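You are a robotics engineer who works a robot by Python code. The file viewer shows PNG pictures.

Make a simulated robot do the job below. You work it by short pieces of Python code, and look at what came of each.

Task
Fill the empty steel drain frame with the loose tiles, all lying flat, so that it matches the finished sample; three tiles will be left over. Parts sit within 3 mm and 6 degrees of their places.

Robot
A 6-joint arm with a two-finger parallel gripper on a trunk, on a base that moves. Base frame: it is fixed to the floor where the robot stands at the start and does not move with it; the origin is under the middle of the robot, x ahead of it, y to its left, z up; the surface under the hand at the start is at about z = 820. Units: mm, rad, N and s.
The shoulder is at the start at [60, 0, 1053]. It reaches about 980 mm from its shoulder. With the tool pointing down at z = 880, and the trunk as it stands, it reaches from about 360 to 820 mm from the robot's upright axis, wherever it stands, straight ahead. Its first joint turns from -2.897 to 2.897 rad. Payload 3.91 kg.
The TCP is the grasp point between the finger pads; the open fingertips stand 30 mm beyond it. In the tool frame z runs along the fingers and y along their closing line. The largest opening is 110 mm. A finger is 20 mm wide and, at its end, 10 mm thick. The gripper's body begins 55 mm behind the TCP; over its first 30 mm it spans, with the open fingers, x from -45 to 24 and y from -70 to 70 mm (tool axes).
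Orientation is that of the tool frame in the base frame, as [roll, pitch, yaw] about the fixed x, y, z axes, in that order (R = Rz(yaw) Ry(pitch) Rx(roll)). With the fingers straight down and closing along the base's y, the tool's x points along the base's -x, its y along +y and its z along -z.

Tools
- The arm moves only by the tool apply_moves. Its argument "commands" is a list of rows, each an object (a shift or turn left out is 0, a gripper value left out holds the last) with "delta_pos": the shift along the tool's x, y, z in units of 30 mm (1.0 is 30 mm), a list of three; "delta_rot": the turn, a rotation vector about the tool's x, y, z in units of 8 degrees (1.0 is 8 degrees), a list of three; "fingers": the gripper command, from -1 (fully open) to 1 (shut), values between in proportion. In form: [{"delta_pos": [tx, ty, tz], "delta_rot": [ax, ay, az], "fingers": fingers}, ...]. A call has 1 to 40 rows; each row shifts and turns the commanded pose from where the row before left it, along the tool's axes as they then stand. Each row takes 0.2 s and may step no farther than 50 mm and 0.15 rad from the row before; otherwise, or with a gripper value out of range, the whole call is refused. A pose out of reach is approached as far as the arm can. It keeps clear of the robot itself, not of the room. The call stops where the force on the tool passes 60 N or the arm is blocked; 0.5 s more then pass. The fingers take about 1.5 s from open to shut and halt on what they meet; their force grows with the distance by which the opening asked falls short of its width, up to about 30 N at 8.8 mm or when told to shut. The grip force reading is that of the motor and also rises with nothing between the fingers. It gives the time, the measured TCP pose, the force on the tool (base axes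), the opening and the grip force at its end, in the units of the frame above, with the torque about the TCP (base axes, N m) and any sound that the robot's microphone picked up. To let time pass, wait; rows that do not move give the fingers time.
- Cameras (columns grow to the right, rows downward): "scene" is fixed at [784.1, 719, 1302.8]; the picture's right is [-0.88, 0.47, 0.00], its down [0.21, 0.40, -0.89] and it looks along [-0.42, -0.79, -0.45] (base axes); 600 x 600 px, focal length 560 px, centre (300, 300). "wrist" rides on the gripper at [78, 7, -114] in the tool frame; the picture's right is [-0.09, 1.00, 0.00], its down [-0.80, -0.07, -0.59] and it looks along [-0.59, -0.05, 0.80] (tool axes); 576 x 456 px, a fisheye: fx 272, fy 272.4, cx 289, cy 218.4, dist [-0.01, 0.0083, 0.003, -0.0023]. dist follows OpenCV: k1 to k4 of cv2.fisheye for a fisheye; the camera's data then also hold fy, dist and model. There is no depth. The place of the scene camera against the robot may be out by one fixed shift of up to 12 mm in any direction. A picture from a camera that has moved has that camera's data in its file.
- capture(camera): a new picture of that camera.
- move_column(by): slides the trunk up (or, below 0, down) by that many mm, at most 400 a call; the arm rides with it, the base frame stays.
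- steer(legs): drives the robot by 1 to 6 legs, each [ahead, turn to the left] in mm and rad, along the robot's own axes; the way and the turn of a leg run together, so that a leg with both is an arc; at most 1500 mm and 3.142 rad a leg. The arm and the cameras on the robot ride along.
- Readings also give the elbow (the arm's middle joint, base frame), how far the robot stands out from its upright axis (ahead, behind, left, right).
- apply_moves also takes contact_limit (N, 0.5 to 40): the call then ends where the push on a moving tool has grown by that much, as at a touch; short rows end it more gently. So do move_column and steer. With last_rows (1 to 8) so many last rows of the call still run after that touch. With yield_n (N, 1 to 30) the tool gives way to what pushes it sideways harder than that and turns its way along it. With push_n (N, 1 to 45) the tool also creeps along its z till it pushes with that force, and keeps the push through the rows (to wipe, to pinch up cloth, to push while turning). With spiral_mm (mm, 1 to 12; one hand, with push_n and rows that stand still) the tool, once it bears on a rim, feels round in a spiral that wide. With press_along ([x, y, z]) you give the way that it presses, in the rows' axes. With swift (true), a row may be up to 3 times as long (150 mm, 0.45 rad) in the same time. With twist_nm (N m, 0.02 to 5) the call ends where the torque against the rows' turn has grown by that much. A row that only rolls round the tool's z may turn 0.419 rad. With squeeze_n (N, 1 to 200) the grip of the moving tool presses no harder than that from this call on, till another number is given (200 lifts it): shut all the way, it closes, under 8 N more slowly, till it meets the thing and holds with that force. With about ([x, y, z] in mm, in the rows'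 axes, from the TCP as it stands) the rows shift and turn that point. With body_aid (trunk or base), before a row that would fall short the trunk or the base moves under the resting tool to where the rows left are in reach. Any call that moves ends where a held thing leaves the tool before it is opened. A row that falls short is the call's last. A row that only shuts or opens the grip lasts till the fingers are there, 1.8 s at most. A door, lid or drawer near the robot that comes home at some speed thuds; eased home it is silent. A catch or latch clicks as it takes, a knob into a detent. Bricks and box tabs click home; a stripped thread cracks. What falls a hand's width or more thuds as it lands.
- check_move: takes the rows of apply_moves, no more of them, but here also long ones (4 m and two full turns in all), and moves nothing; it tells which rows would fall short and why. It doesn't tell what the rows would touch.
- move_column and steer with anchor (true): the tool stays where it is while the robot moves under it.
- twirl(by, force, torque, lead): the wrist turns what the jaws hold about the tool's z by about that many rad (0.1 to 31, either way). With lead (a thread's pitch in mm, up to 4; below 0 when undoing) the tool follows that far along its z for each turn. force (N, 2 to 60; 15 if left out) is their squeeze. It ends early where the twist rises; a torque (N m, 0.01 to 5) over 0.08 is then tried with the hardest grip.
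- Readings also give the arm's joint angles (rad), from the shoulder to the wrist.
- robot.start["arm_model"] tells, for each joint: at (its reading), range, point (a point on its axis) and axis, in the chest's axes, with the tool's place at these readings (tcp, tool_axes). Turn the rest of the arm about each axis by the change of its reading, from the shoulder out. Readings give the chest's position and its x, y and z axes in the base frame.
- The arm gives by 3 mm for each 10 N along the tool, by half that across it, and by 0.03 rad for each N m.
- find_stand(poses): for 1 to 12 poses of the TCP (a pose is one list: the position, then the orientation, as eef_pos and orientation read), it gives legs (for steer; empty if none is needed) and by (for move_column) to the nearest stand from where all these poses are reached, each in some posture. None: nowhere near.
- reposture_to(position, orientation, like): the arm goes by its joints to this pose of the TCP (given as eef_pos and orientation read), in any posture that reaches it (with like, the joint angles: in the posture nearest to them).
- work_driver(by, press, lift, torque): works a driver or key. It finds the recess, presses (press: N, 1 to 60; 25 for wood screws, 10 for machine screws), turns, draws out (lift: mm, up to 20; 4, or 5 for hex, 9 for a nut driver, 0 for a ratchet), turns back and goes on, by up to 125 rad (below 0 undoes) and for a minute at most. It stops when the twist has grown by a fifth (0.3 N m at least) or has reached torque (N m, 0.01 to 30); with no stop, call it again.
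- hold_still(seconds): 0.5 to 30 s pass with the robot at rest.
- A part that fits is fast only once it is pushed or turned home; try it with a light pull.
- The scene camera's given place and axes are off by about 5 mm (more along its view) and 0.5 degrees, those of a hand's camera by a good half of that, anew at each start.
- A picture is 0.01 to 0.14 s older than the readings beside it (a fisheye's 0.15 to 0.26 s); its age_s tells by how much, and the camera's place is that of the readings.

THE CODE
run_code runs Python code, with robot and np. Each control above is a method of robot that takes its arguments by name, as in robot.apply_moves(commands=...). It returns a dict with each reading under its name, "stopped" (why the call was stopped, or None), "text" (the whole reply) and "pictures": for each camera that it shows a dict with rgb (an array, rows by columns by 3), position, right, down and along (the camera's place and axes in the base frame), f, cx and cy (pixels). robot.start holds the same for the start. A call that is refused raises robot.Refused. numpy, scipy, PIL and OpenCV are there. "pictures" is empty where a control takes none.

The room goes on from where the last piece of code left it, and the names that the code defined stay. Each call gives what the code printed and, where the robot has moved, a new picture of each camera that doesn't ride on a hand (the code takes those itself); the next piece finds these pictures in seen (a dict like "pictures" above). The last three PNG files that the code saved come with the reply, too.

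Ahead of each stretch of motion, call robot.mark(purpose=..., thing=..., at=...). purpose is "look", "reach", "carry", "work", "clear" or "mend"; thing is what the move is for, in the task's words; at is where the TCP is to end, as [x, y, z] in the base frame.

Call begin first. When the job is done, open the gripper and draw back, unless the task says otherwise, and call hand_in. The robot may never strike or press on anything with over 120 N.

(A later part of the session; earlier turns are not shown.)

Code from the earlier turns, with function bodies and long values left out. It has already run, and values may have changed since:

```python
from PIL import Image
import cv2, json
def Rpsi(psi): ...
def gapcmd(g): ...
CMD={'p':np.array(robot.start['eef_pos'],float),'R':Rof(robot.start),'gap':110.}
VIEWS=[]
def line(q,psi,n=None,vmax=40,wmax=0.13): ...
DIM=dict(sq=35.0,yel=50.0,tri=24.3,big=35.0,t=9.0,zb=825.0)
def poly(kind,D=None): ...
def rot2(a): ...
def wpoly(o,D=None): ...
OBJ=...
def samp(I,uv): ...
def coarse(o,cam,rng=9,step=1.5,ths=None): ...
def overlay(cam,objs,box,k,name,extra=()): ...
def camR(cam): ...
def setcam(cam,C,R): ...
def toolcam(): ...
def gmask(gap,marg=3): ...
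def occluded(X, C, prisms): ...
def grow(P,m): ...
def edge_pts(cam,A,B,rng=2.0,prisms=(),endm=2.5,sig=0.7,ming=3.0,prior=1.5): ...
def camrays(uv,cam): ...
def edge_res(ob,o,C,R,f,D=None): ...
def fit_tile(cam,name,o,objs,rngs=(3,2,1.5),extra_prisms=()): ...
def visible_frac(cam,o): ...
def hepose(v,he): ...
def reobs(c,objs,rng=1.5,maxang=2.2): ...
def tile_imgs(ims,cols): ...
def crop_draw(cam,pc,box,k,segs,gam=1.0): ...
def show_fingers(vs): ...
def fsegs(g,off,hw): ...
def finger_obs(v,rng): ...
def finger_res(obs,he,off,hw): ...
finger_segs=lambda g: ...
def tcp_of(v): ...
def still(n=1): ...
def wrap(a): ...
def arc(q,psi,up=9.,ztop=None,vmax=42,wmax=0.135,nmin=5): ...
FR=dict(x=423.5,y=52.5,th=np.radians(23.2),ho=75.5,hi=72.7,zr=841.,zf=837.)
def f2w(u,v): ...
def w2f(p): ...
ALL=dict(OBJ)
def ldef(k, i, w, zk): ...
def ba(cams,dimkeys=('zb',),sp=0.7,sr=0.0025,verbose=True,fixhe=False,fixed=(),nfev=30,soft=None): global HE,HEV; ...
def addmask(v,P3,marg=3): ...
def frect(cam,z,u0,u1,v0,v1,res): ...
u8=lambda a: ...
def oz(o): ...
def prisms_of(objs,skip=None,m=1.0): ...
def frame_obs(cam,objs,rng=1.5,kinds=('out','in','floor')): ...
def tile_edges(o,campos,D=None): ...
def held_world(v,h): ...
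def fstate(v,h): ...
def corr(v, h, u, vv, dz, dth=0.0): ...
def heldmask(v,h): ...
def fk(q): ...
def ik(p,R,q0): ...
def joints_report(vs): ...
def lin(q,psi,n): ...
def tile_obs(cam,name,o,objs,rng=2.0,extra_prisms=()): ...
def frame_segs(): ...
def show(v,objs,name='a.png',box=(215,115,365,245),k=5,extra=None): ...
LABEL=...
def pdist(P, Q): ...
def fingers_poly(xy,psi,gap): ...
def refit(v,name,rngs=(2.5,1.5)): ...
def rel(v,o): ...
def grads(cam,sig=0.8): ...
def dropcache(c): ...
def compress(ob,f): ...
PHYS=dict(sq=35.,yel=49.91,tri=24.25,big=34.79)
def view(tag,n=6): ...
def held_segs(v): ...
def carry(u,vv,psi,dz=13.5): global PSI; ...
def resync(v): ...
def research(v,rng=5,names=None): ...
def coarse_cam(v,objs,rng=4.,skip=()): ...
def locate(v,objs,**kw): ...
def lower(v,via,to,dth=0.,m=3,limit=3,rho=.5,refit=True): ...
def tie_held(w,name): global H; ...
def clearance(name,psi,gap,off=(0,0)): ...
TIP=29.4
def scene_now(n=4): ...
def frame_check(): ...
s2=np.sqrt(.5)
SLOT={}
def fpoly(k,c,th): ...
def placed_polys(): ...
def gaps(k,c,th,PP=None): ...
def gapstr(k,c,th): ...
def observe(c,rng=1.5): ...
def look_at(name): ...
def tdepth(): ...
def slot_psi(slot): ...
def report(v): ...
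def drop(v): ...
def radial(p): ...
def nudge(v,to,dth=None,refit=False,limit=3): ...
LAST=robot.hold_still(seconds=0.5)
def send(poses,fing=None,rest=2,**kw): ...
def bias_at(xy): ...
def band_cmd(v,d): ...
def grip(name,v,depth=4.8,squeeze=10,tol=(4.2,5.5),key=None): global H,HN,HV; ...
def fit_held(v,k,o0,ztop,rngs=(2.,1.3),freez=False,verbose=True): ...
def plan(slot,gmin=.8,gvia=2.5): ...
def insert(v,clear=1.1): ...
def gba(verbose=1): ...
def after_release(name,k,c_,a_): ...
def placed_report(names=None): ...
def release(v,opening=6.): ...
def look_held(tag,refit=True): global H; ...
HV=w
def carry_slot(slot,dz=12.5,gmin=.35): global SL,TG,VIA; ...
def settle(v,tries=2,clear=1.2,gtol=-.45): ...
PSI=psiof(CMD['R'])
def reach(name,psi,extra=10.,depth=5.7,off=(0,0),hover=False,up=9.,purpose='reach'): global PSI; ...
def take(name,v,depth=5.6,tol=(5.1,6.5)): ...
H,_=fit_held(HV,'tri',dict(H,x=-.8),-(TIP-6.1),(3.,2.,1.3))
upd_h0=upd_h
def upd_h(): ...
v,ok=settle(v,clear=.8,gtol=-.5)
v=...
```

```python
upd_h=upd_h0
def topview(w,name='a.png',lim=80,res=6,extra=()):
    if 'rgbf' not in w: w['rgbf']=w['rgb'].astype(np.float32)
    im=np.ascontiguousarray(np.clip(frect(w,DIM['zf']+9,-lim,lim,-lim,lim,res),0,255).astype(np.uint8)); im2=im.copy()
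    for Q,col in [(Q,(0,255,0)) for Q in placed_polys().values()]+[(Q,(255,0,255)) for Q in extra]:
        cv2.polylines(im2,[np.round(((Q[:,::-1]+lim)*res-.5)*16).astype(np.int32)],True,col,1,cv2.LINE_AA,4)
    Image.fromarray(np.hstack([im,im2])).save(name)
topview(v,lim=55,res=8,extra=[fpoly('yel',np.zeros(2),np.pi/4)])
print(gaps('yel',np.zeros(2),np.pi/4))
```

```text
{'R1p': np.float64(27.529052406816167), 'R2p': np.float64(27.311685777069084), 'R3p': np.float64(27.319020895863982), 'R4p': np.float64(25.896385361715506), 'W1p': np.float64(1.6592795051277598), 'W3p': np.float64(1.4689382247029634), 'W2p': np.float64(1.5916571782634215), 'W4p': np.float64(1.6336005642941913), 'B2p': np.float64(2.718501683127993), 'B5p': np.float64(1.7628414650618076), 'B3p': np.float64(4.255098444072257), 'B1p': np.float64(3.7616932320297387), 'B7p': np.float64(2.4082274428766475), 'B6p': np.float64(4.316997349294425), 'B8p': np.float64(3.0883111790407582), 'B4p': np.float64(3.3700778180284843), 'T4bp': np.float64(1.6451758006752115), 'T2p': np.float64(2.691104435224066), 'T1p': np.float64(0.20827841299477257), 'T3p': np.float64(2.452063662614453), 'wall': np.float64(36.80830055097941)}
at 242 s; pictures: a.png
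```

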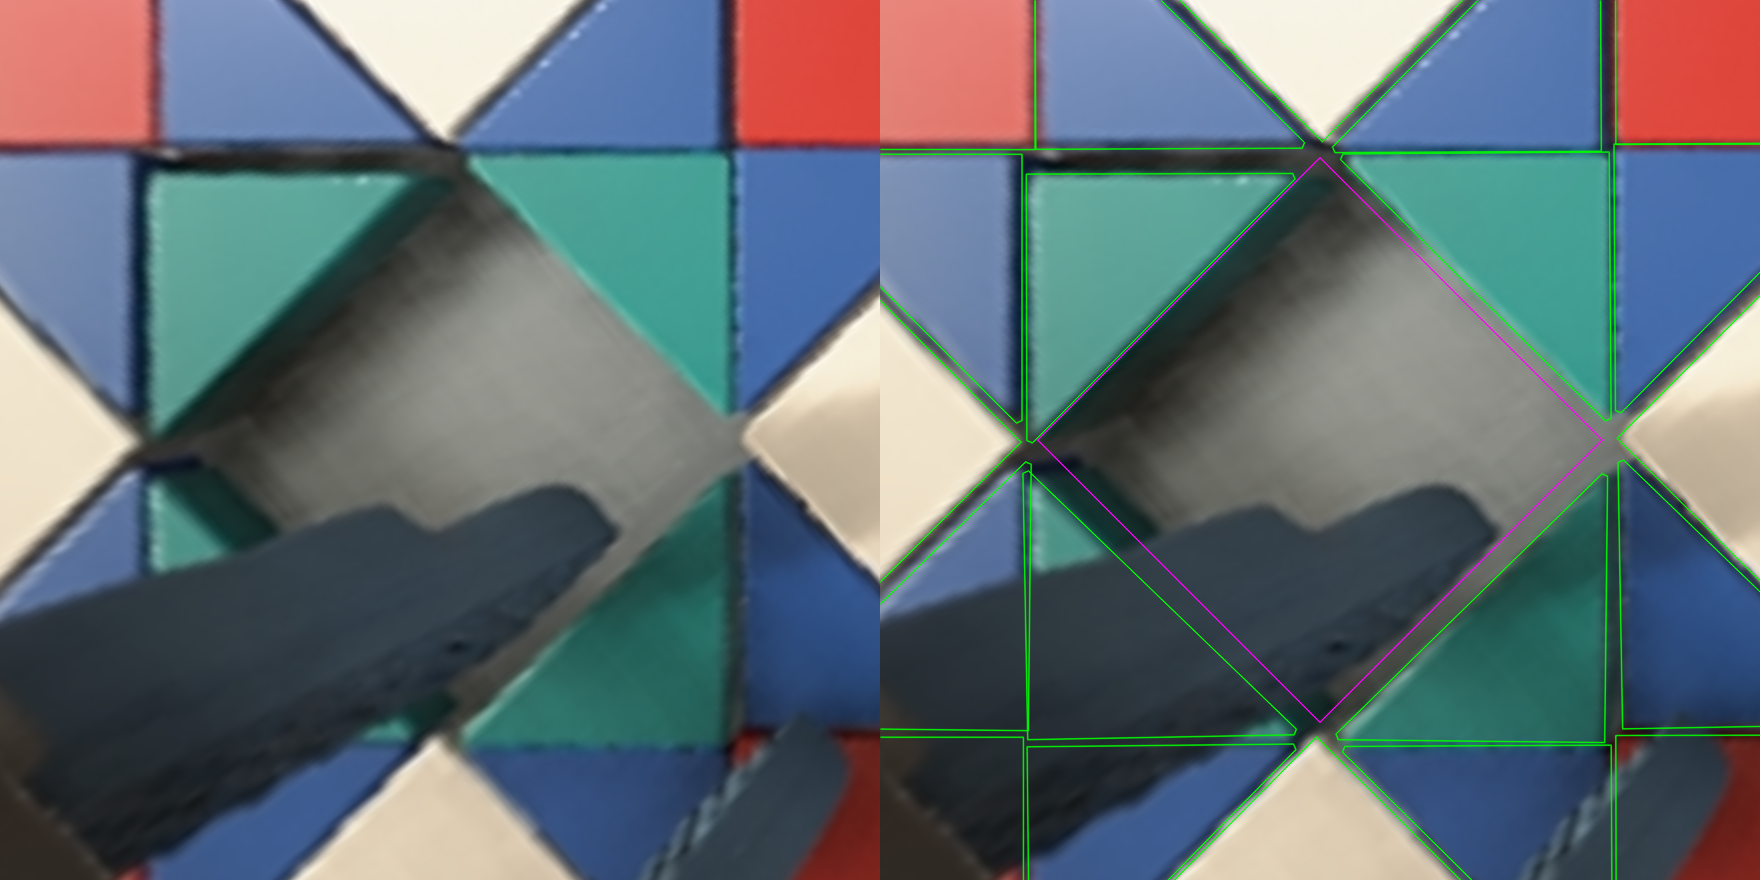

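```python
o=OBJ['T1p']; cT=w2f([o['x'],o['y']]); nT=np.array([s2,s2]); G=10.
touch=cT+nT*(PHYS['tri']/2+G/2+10); start=touch+[4.6,0.]; zP=DIM['zf']+9-5+TIP; print(cT,touch,start,zP)
b=(bias_at(0)+tcp_of(v)[0]-CMD['p'])/2; q=np.r_[f2w(*start),zP]-b
robot.mark(purpose='mend',thing=LABEL['T'],at=[round(q[0]),round(q[1]),round(zP)])
p=CMD['p'].copy(); R_=Rpsi(PSI); zt=p[2]+4
P=[(np.r_[p[:2]+(q[:2]-p[:2])*s,z_],R_) for s,z_ in((.03,p[2]+2.5),(.22,zt),(.55,zt),(.85,zt-.5),(.98,zt-3),(1,q[2]+3),(1,q[2]))]
send(P,[None]+[gapcmd(G)]*(len(P)-1))
w=view('T1 push0'); locate(w,OBJ); gba(0); observe(w,1.3); gba(0); show(w,OBJ); topview(w,'b.png',55,7); pT=tcp_of(w)[0]; print(w2f(pT[:2]),'tip below tops',DIM['zf']+9+TIP-pT[2],LAST['finger_gap']); placed_report(['T1p','T2p','T3p','T4bp'])
```

```text
[-24.68 -28.12] [-5.5  -8.94] [-0.9  -8.94] 868.2938568112388
t 243.8 n 9 pos [428.6, 46.0, 867.8] err [ 2.99 -0.94  1.45] rot err(mrad) [-4.6  -4.64  3.94] F [-1.1, -0.6, 0.3] gap 11.6 0.0 stopped None
T1 push0 tcp [428.56  45.69 867.67] | -cmd [ 2.95 -1.25  1.31] [-4.06 -6.25  3.68] | dl [ 1.43  0.06 -0.72 -0.49 -2.21  0.19] n 32 med 0.62
[ 0.53 -8.38] tip below tops 5.606168777449398 11.6
T4bp [-0.4  0.7] 0.4 | T2p [ 1.8 -1.2] 1.1 | T1p [ 2.2 -1.2] 0.1 | T3p [2.1 0.4] -0.7
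at 244 s; pictures: scene, a.png, b.png
```

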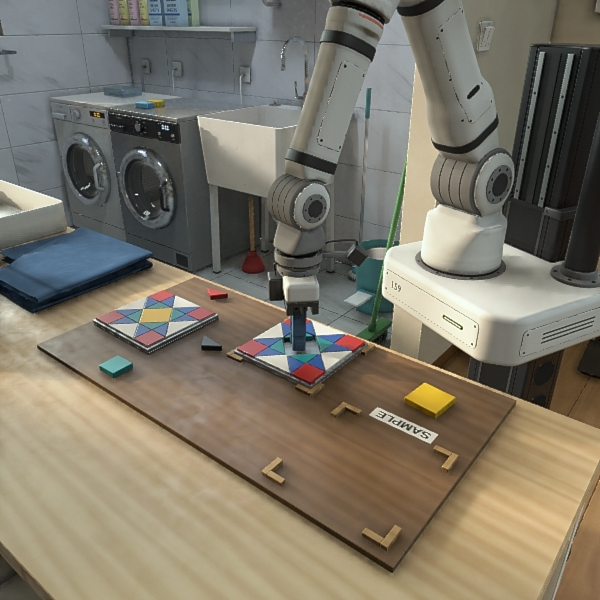

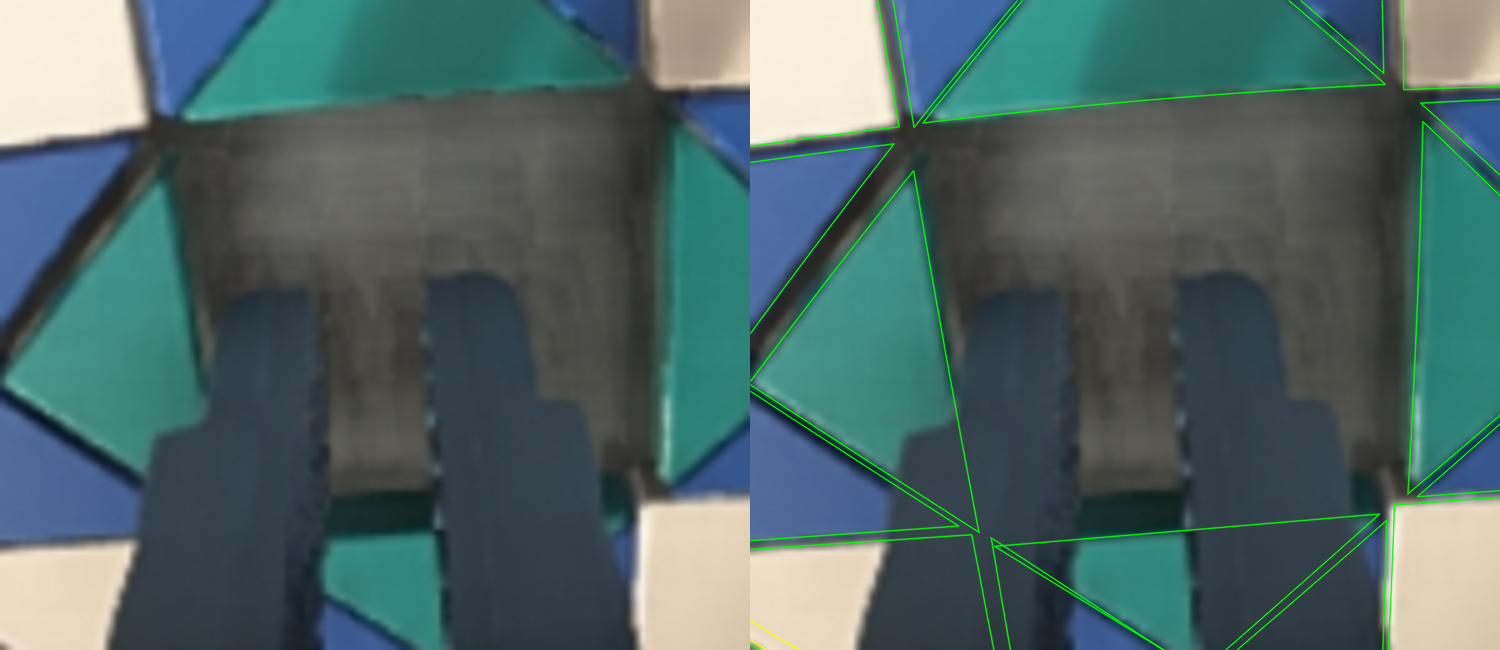

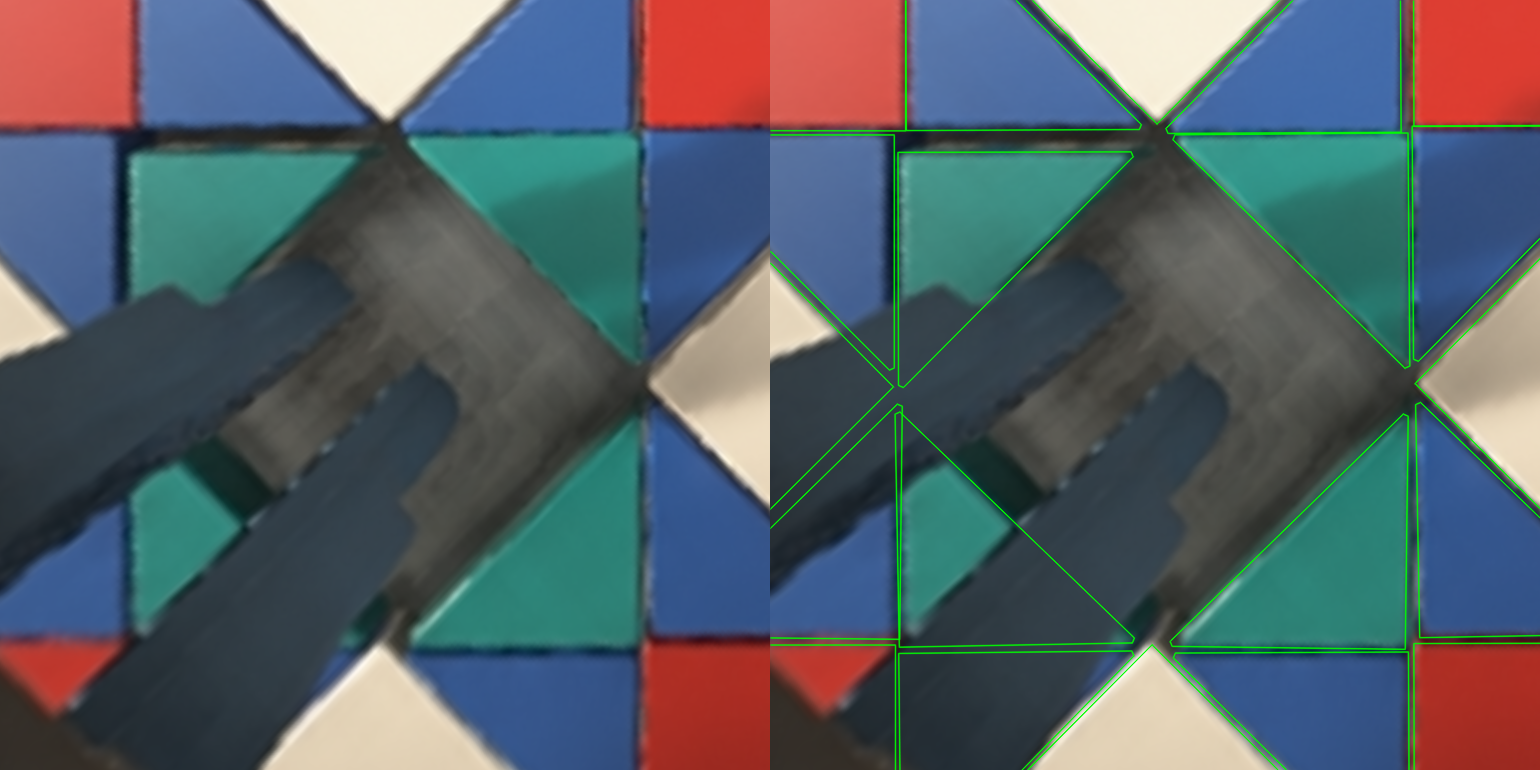

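```python
dW=rot2(FR['th'])@np.array([-5.9,0.]); send(lin(CMD['p']+np.r_[dW,0],PSI,5),contact_limit=2.5)
def relook(tag,names,rng=3.5):
    w=view(tag); oth={k:o for k,o in OBJ.items() if k not in names}; locate(w,oth)
    for n in names:
        o=OBJ[n]; bb=coarse(o,w,rng,.35,[o['th']]); print(n,'moved by',rot2(-FR['th'])@[bb[1]-o['x'],bb[2]-o['y']])
    return w
w=relook('T1 push1',['T1p']); show(w,OBJ); topview(w,'b.png',55,7); pT=tcp_of(w)[0]; print(w2f(pT[:2]),'tip below tops',DIM['zf']+9+TIP-pT[2])
```

```text
t 245.8 n 7 pos [422.6, 42.5, 867.3] err [ 2.4  -2.09  0.95] rot err(mrad) [-3.87 -2.78  3.94] F [-0.2, -0.7, -0.1] gap 11.0 0.0 stopped None
T1 push1 tcp [422.54  42.21 867.81] | -cmd [ 2.35 -2.37  1.45] [-1.44 -3.96  2.82] | dl [-0.32  0.76 -0.42  0.89  0.98  0.17] n 33 med 0.63
T1p moved by [-3.18 -2.05]
[-6.38 -9.18] tip below tops 5.490683004114317
at 246 s; pictures: scene, a.png, b.png
```

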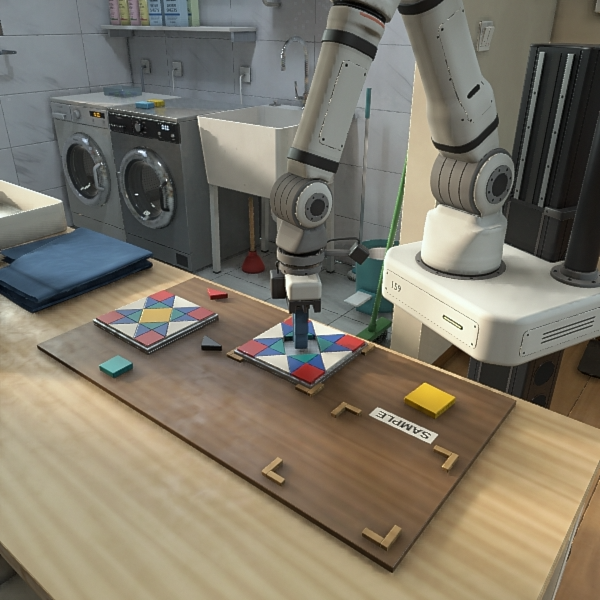

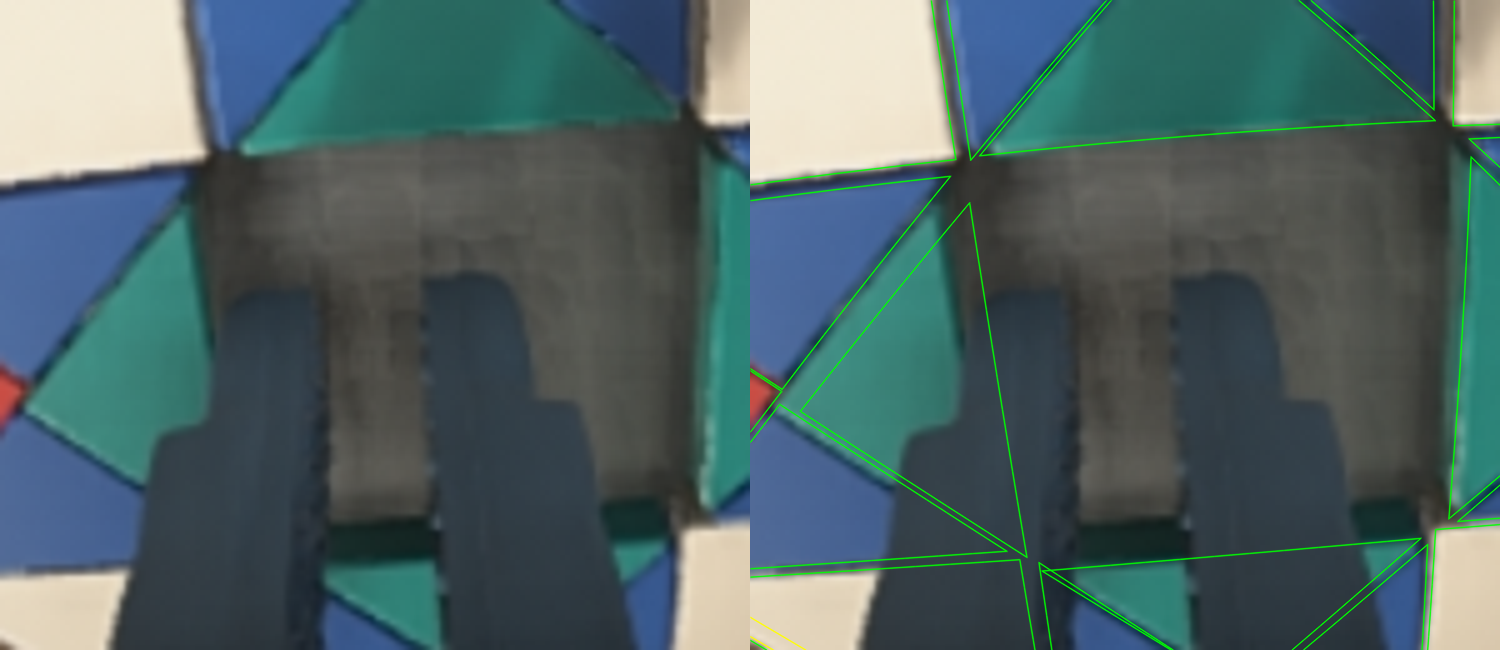

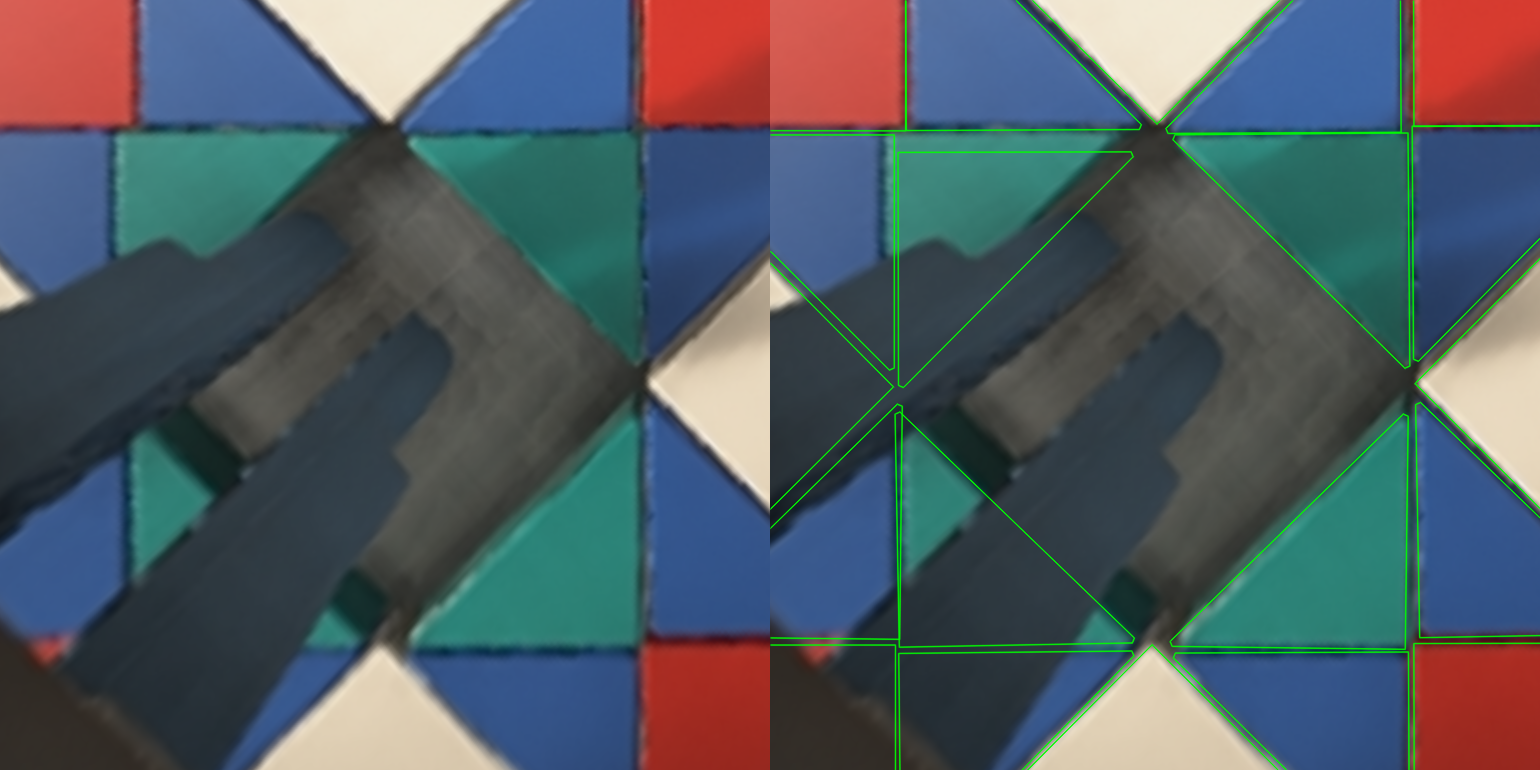

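```python
def replace(old,new,slot,off):
    o=dict(OBJ.pop(old)); cc=SLOT[slot]['c']+np.array(off); o['x'],o['y']=map(float,f2w(*cc)); o['th']=float(FR['th']+SLOT[slot]['th']); o['prior']=(cc[0],cc[1],SLOT[slot]['th']); o.pop('sd',None)
    OBJ[new]=ALL[new]=o; SLOT[slot]['tile']=new
replace('T1p','T1bp','T--',(-.95,-3.25)); replace('B8p','B8bp','A--',(-.5,-2.35))
w['objs']=dict(OBJ); observe(w,1.3); gba(0); placed_report(); print([(b_['name'],b_['i'],b_['w'],b_['n'],round(float(b_['res'].mean()),2)) for b_ in w['obs'] if b_['name'] in('T1bp','B8bp')])
o=OBJ['Y']; psi=o['th']; g=DIM['yel']+10; b=bias_at(0); depth=5.4; print('clearance',clearance('Y',psi,g))
q=np.r_[o['x'],o['y'],DIM['zb']+9-depth+TIP]-b
robot.mark(purpose='reach',thing=LABEL['Y'],at=[round(o['x']),round(o['y']),round(q[2]+b[2])])
p0=CMD['p'].copy(); nW=np.r_[rot2(FR['th'])@nT,0]; P0=[(p0+nW*1.5+[0,0,3],Rpsi(PSI)),(p0+nW*2.5+[0,0,11],Rpsi(PSI))]
CMD['p']=P0[-1][0].copy(); P=P0+arc(q+[0,0,15],psi,up=0)+[(q+[0,0,d_],Rpsi(psi)) for d_ in(7,2,0)]; CMD['p']=p0
send(P,[None]*3+[gapcmd(g)]*(len(P)-3)); PSI=psi
v=look_at('Y')
```

```text
R1p [ 54.6 -54.6] -0.0 | R2p [54.4 54.5] 0.1 | R3p [-54.5  54.4] 0.1 | R4p [-53.8 -53.1] -0.1 | W1p [  0.2 -54.8] -0.2 | W3p [-0.2 54.6] -0.0 | W2p [54.5 -0.4] 0.2 | W4p [-54.7   0.2] 0.2 | B2p [0.7 0.1] -0.6 | B5p [ 0.4 -0.4] 0.3 | B3p [ 1.8 -1. ] 0.6 | B1p [-1.5  0.3] 0.3 | B7p [ 0.1 -0.1] 0.3 | B6p [1.7 0.5] 0.3 | B4p [0.4 1.2] 1.0 | T4bp [-0.4  0.7] 0.5 | T2p [ 1.8 -1.2] 1.1 | T3p [2.1 0.5] -0.6 | T1bp [-1.  -3.2] 0.0 | B8bp [-0.5 -2.3] 0.0
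[]
clearance [(76.7, 'block0'), (94.5, 'block1')]
t 249.1 n 16 pos [332.0, 250.7, 862.5] err [ 2.29 -1.68  0.42] rot err(mrad) [-1.3  -4.59  3.37] F [0.3, 0.5, 0.1] gap 59.8 0.0 stopped None
Y at tcp [331.9  249.57 862.91] | -cmd [ 2.19 -2.81  0.83] [-3.4  -4.57  4.68] | dl [-0.   -0.65  0.62 -1.35 -0.9   1.72] n 36 med 0.71
tile in hand frame [-0.43  0.92] true depth 6.20 ang -0.27
at 249 s; pictures: scene, a.png
```

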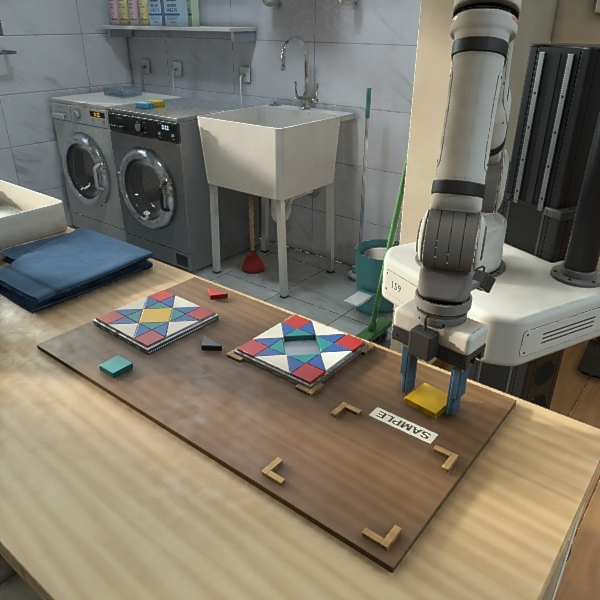

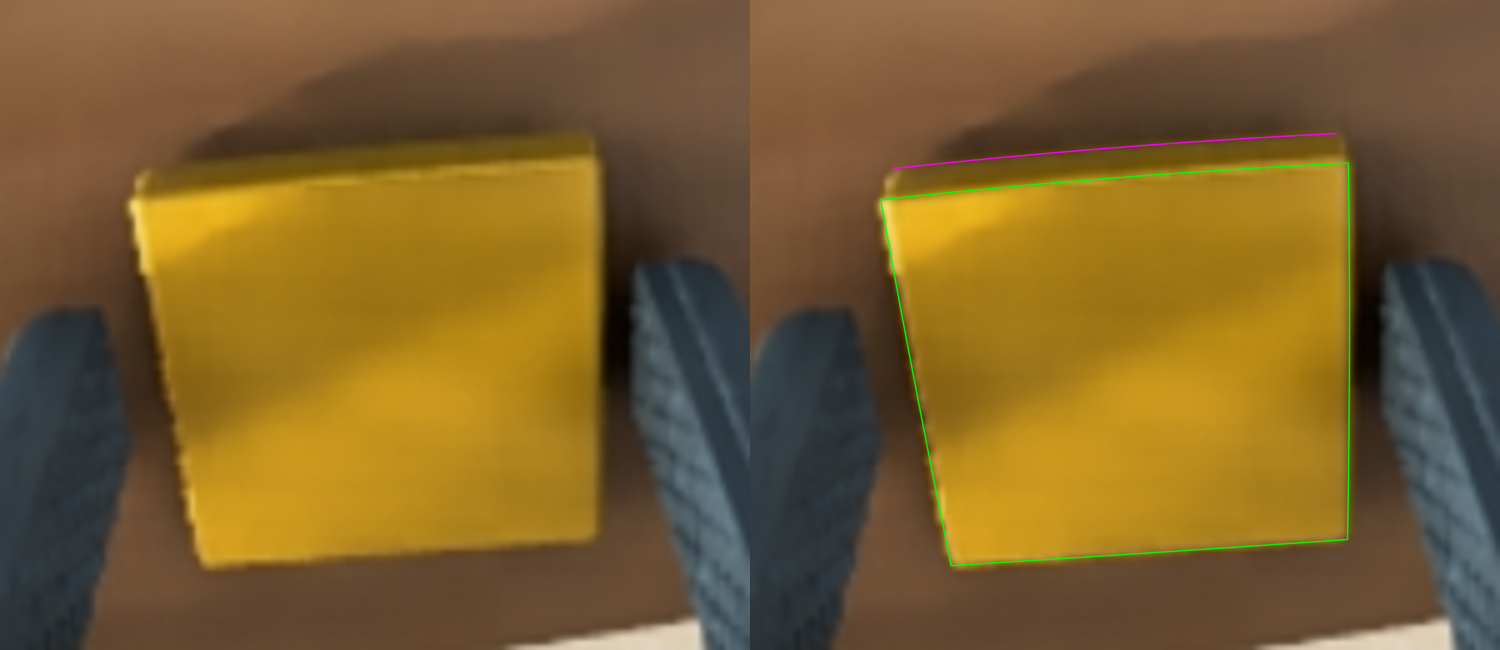

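```python
w=grip('Y',v,depth=5.8,tol=(5.2,6.6),squeeze=12); tie_held(w,'Y'); print(tdepth(),LAST['finger_gap'])
if 4.8<tdepth()<7 and abs(LAST['finger_gap']-49.4)<1.5:
    SL='Y'; TG=np.array([.05,-.25]); VIA=TG.copy(); psi=slot_psi('Y'); print(np.degrees(psi),gapstr('yel',TG,np.pi/4))
    v=carry(TG[0],TG[1],psi,11.8); st=report(v); topview(v,'c.png',80,6,[fpoly('yel',st[:2],np.pi/4+np.radians(st[3]))])
```

```text
true depth 6.20
t 250.3 n 1 pos [331.4, 250.4, 863.4] err [ 1.69 -1.98  1.32] rot err(mrad) [-1.3  -4.59  3.37] F [0.4, -0.4, -0.2] gap 49.6 10.9 stopped None
Y grip tcp [331.4  250.   864.03] | -cmd [ 1.69 -2.38  1.95] [-1.49 -4.9   4.56] | dl [ 0.66 -0.32  0.78  0.38 -0.52  1.53] n 31 med 0.70
held [  0.03  -0.15  -0.03 -23.97] [(0, 'top', 55, 0.12), (1, 'top', 74, -0.01), (2, 'top', 70, -0.04), (3, 'top', 88, 0.43), (3, 'bot', 83, -0.12)]
depth tied 6.03 tcp-cmd [ 1.97 -2.57  1.6 ] dl [ 0.88 -0.4   0.39 -0.34 -1.03  1.15]
5.425322819457961 49.6
-21.46770952473636 {'W1p': 1.45, 'W3p': 1.69, 'W2p': 1.38, 'W4p': 1.84, 'B2p': 2.51, 'B5p': 1.99, 'B1p': 3.96, 'B7p': 2.3, 'B4p': 3.46, 'T4bp': 1.84, 'T2p': 2.5, 'T3p': 2.77, 'T1bp': 3.59}
t 253.1 n 12 pos [424.6, 53.7, 881.5] err [ 1.36 -1.61  3.41] rot err(mrad) [-4.28  1.67  6.09] F [-0.1, -0.4, -2.2] gap 49.6 11.4 stopped None
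Y over tcp [426.33  52.04 882.05] | -cmd [ 3.09 -3.27  3.96] [-1.65 -0.2   4.91] | dl [ 1.1   0.6   0.28  0.22 -0.57 -0.35] n 31 med 0.61
held [  0.09  -0.04  -0.04 -23.97] [(0, 'top', 59, -0.23), (1, 'top', 74, 0.15), (2, 'top', 69, -0.35), (3, 'top', 88, 0.39), (3, 'bot', 83, 0.06)]
STATE u,v,dz,ang [ 1.03 -1.81 14.19  0.27]
to target [-0.93  1.58] off nominal [ 0.98 -1.83] ang 0.28 tips over tops 8.76 {'W1p': 0.81, 'W3p': 3.35, 'W2p': 1.47, 'W4p': 3.74, 'B2p': 0.64, 'B5p': 3.88, 'B3p': 2.39, 'B7p': 2.2, 'T4bp': 3.73, 'T2p': 0.84, 'T3p': 3.12, 'T1bp': 3.25, 'B8bp': 3.93}
at 253 s; pictures: scene, b.png, a.png, c.png
```

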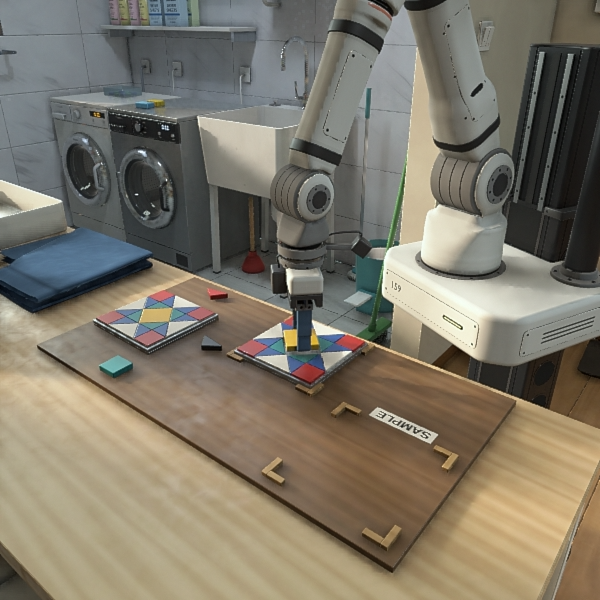

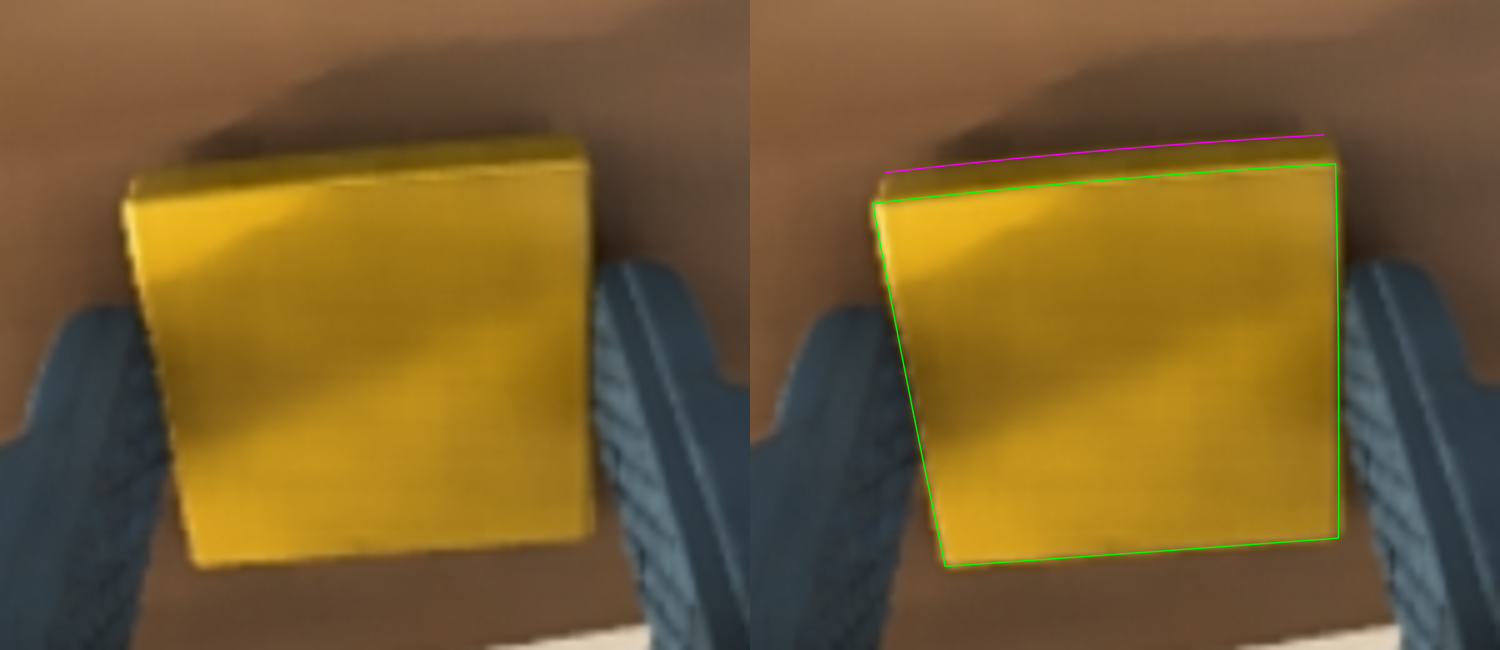

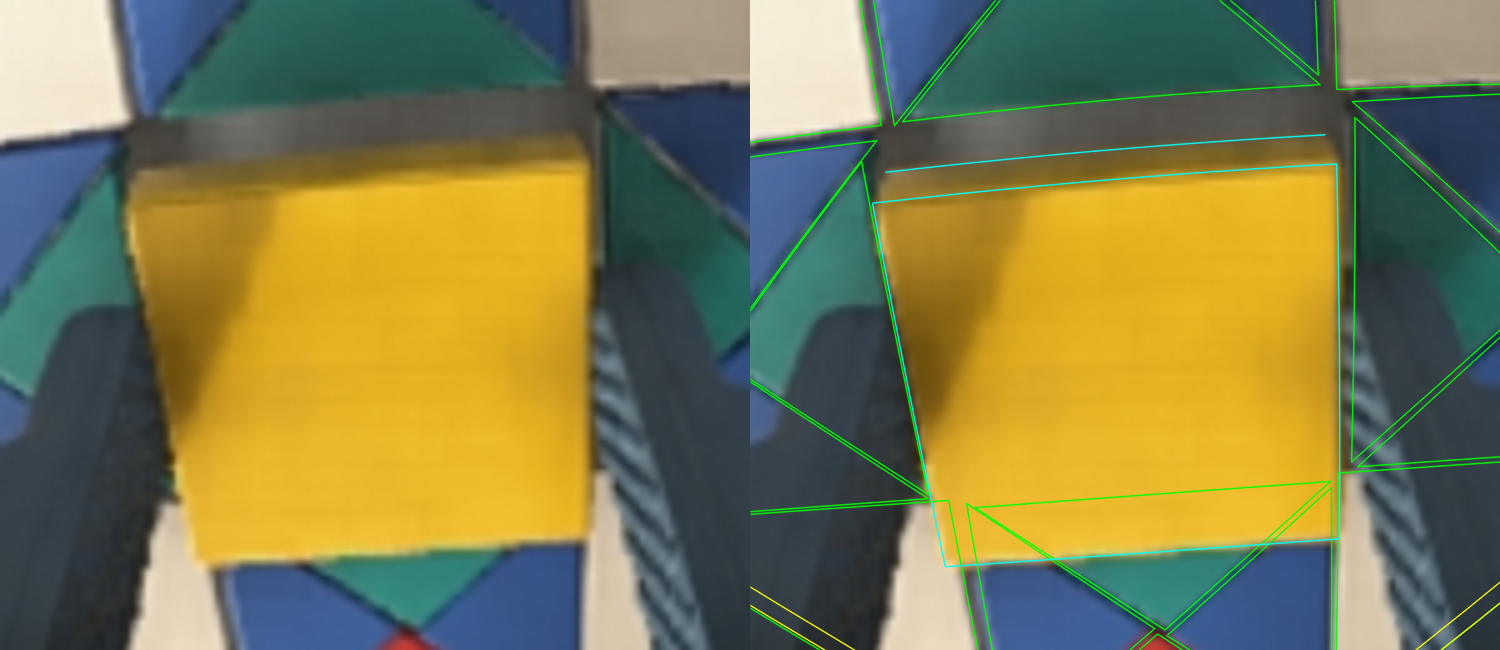

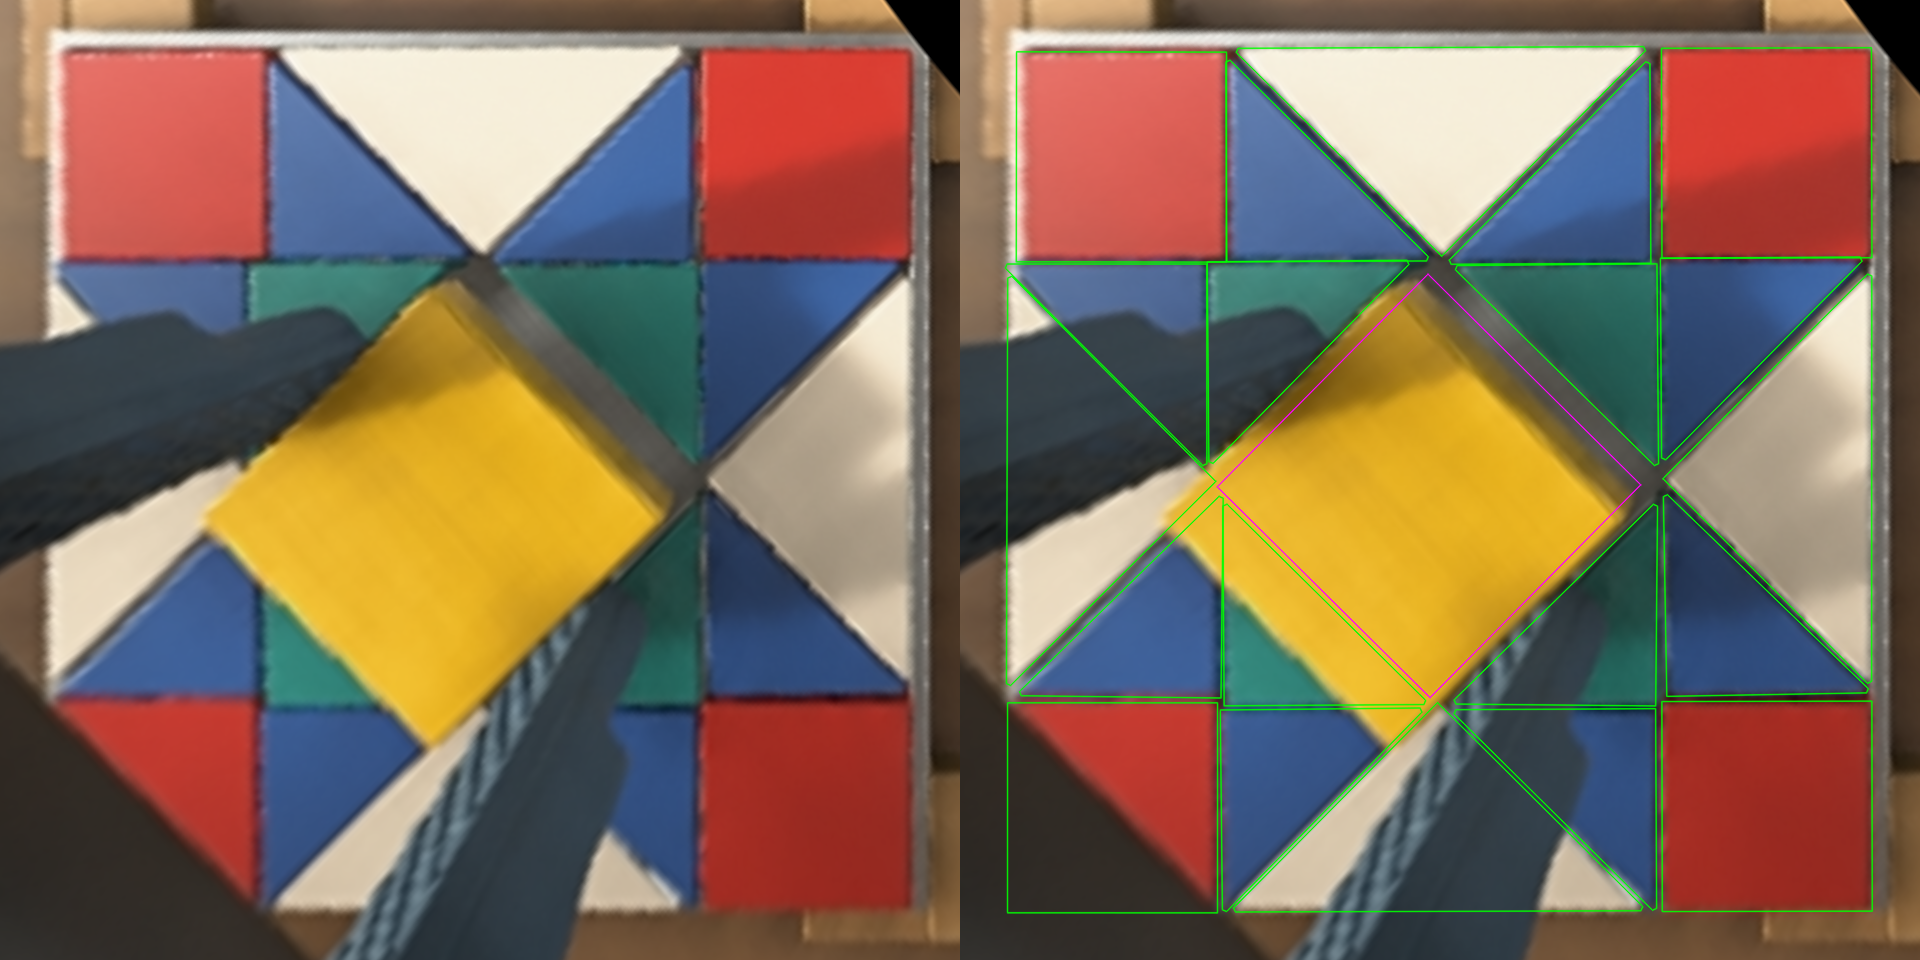

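```python
e=(tcp_of(v)[0]-CMD['p']-bias_at(0))*[.3,.3,.2]; q1,psi=corr(v,H,TG[0],TG[1],10.3); print(e,q1-CMD['p'])
send(lin(q1+e,psi,3),contact_limit=2.5)
v=look_held('Y low',False); show(v,OBJ,extra=held_segs(v)); st=report(v)
```

```text
[ 0.4  -0.3   0.45] [-1.48  1.08 -3.89]
t 254.3 n 5 pos [425.6, 55.5, 878.2] err [ 3.44 -0.59  3.55] rot err(mrad) [-4.64  0.77  2.95] F [0.0, 1.4, -0.4] gap 49.6 10.8 stopped None
Y low tcp [424.54  54.34 878.34] | -cmd [ 2.38 -1.75  3.69] [-2.7  -0.4   1.27] | dl [-0.12  0.02  0.51 -0.12 -0.02 -0.37] n 27 med 0.65
held [  0.09  -0.11  -0.1  -23.98] [(0, 'top', 56, 0.07), (1, 'top', 73, 0.15), (2, 'top', 69, -0.13), (3, 'top', 88, 0.5), (3, 'bot', 83, 0.04)]
STATE u,v,dz,ang [ 0.25  0.96 10.47 -0.21]
to target [-0.2  -1.21] off nominal [0.25 0.96] ang -0.21 tips over tops 5.05 {'W1p': 2.24, 'W3p': 1.08, 'W2p': 1.99, 'W4p': 2.17, 'B2p': 3.32, 'B5p': 1.19, 'B1p': 3.33, 'B7p': 3.38, 'B6p': 3.21, 'B4p': 2.37, 'T4bp': 1.05, 'T2p': 3.12, 'T3p': 1.86}
at 254 s; pictures: scene, a.png
```

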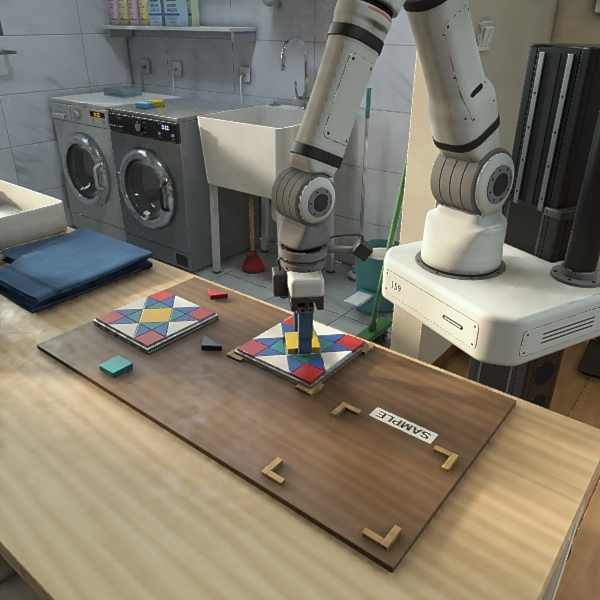

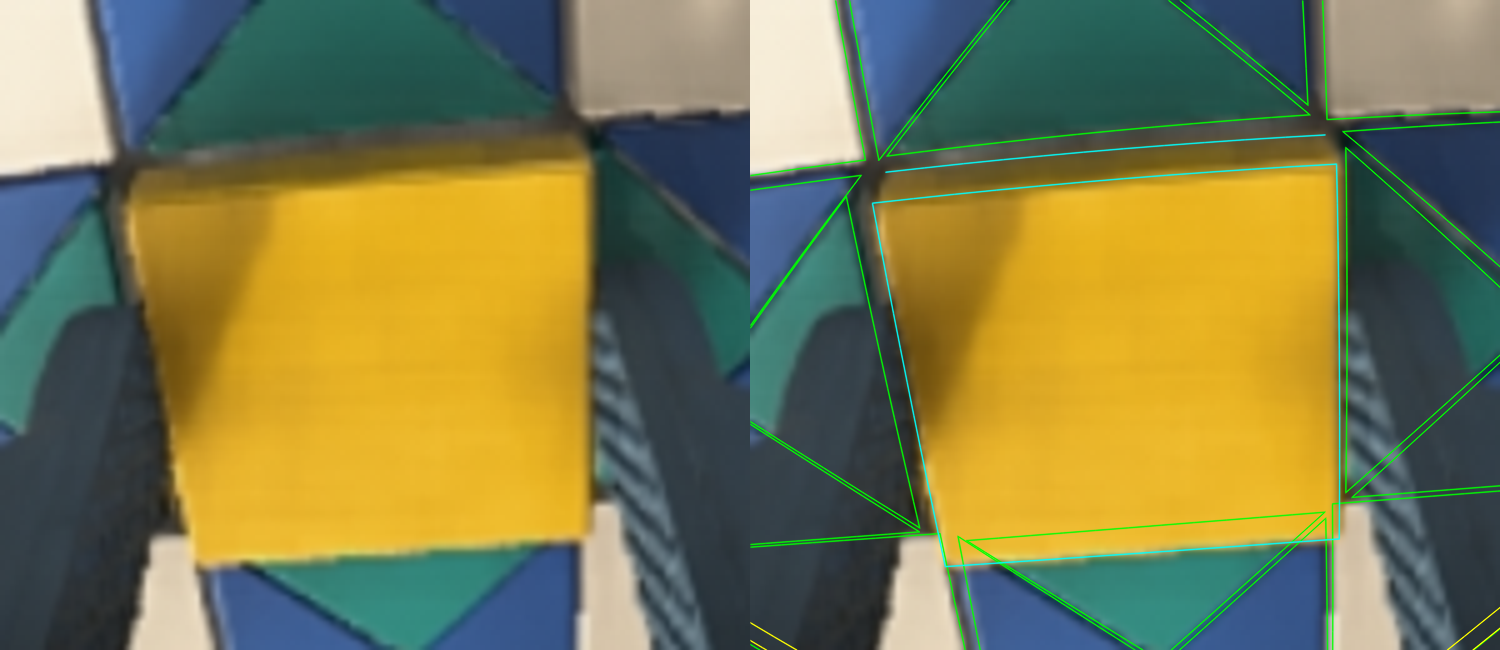

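```python
q1,_=corr(v,H,.15,.35,tdepth()+1.1); p=CMD['p'].copy(); R_=CMD['R'].copy()
send([(np.r_[p[:2]+(q1[:2]-p[:2])*min(1,s*2),p[2]+(q1[2]-p[2])*s],R_) for s in(.25,.5,.78,1.)],contact_limit=2.5)
v=look_held('Y in',False); show(v,OBJ,extra=held_segs(v)); st=report(v)
```

```text
t 255.7 n 6 pos [424.7, 54.3, 872.8] err [ 2.39 -1.19  2.1 ] rot err(mrad) [-3.71  0.4   2.95] F [-0.5, 0.1, -0.1] gap 49.6 11.0 stopped None
Y in tcp [424.58  53.63 873.16] | -cmd [ 2.27 -1.86  2.46] [-2.97 -0.41  1.32] | dl [ 0.12 -0.38  0.33 -1.1  -0.2  -0.26] n 27 med 0.56
held [ -0.1   -0.1   -0.15 -23.98] [(0, 'top', 58, -0.04), (1, 'top', 74, 0.29), (2, 'top', 70, -0.13), (3, 'top', 84, -0.88), (3, 'bot', 83, 0.56)]
STATE u,v,dz,ang [-0.01  0.28  5.3  -0.2 ]
to target [ 0.06 -0.53] off nominal [-0.01  0.28] ang -0.20 tips over tops -0.13 {'W1p': 1.94, 'W3p': 1.38, 'W2p': 1.69, 'W4p': 1.51, 'B2p': 3.02, 'B5p': 1.48, 'B1p': 3.63, 'B7p': 2.72, 'B6p': 3.87, 'B4p': 3.03, 'T4bp': 1.35, 'T2p': 2.82, 'T3p': 2.52, 'T1bp': 3.85}
at 256 s; pictures: scene, a.png
```

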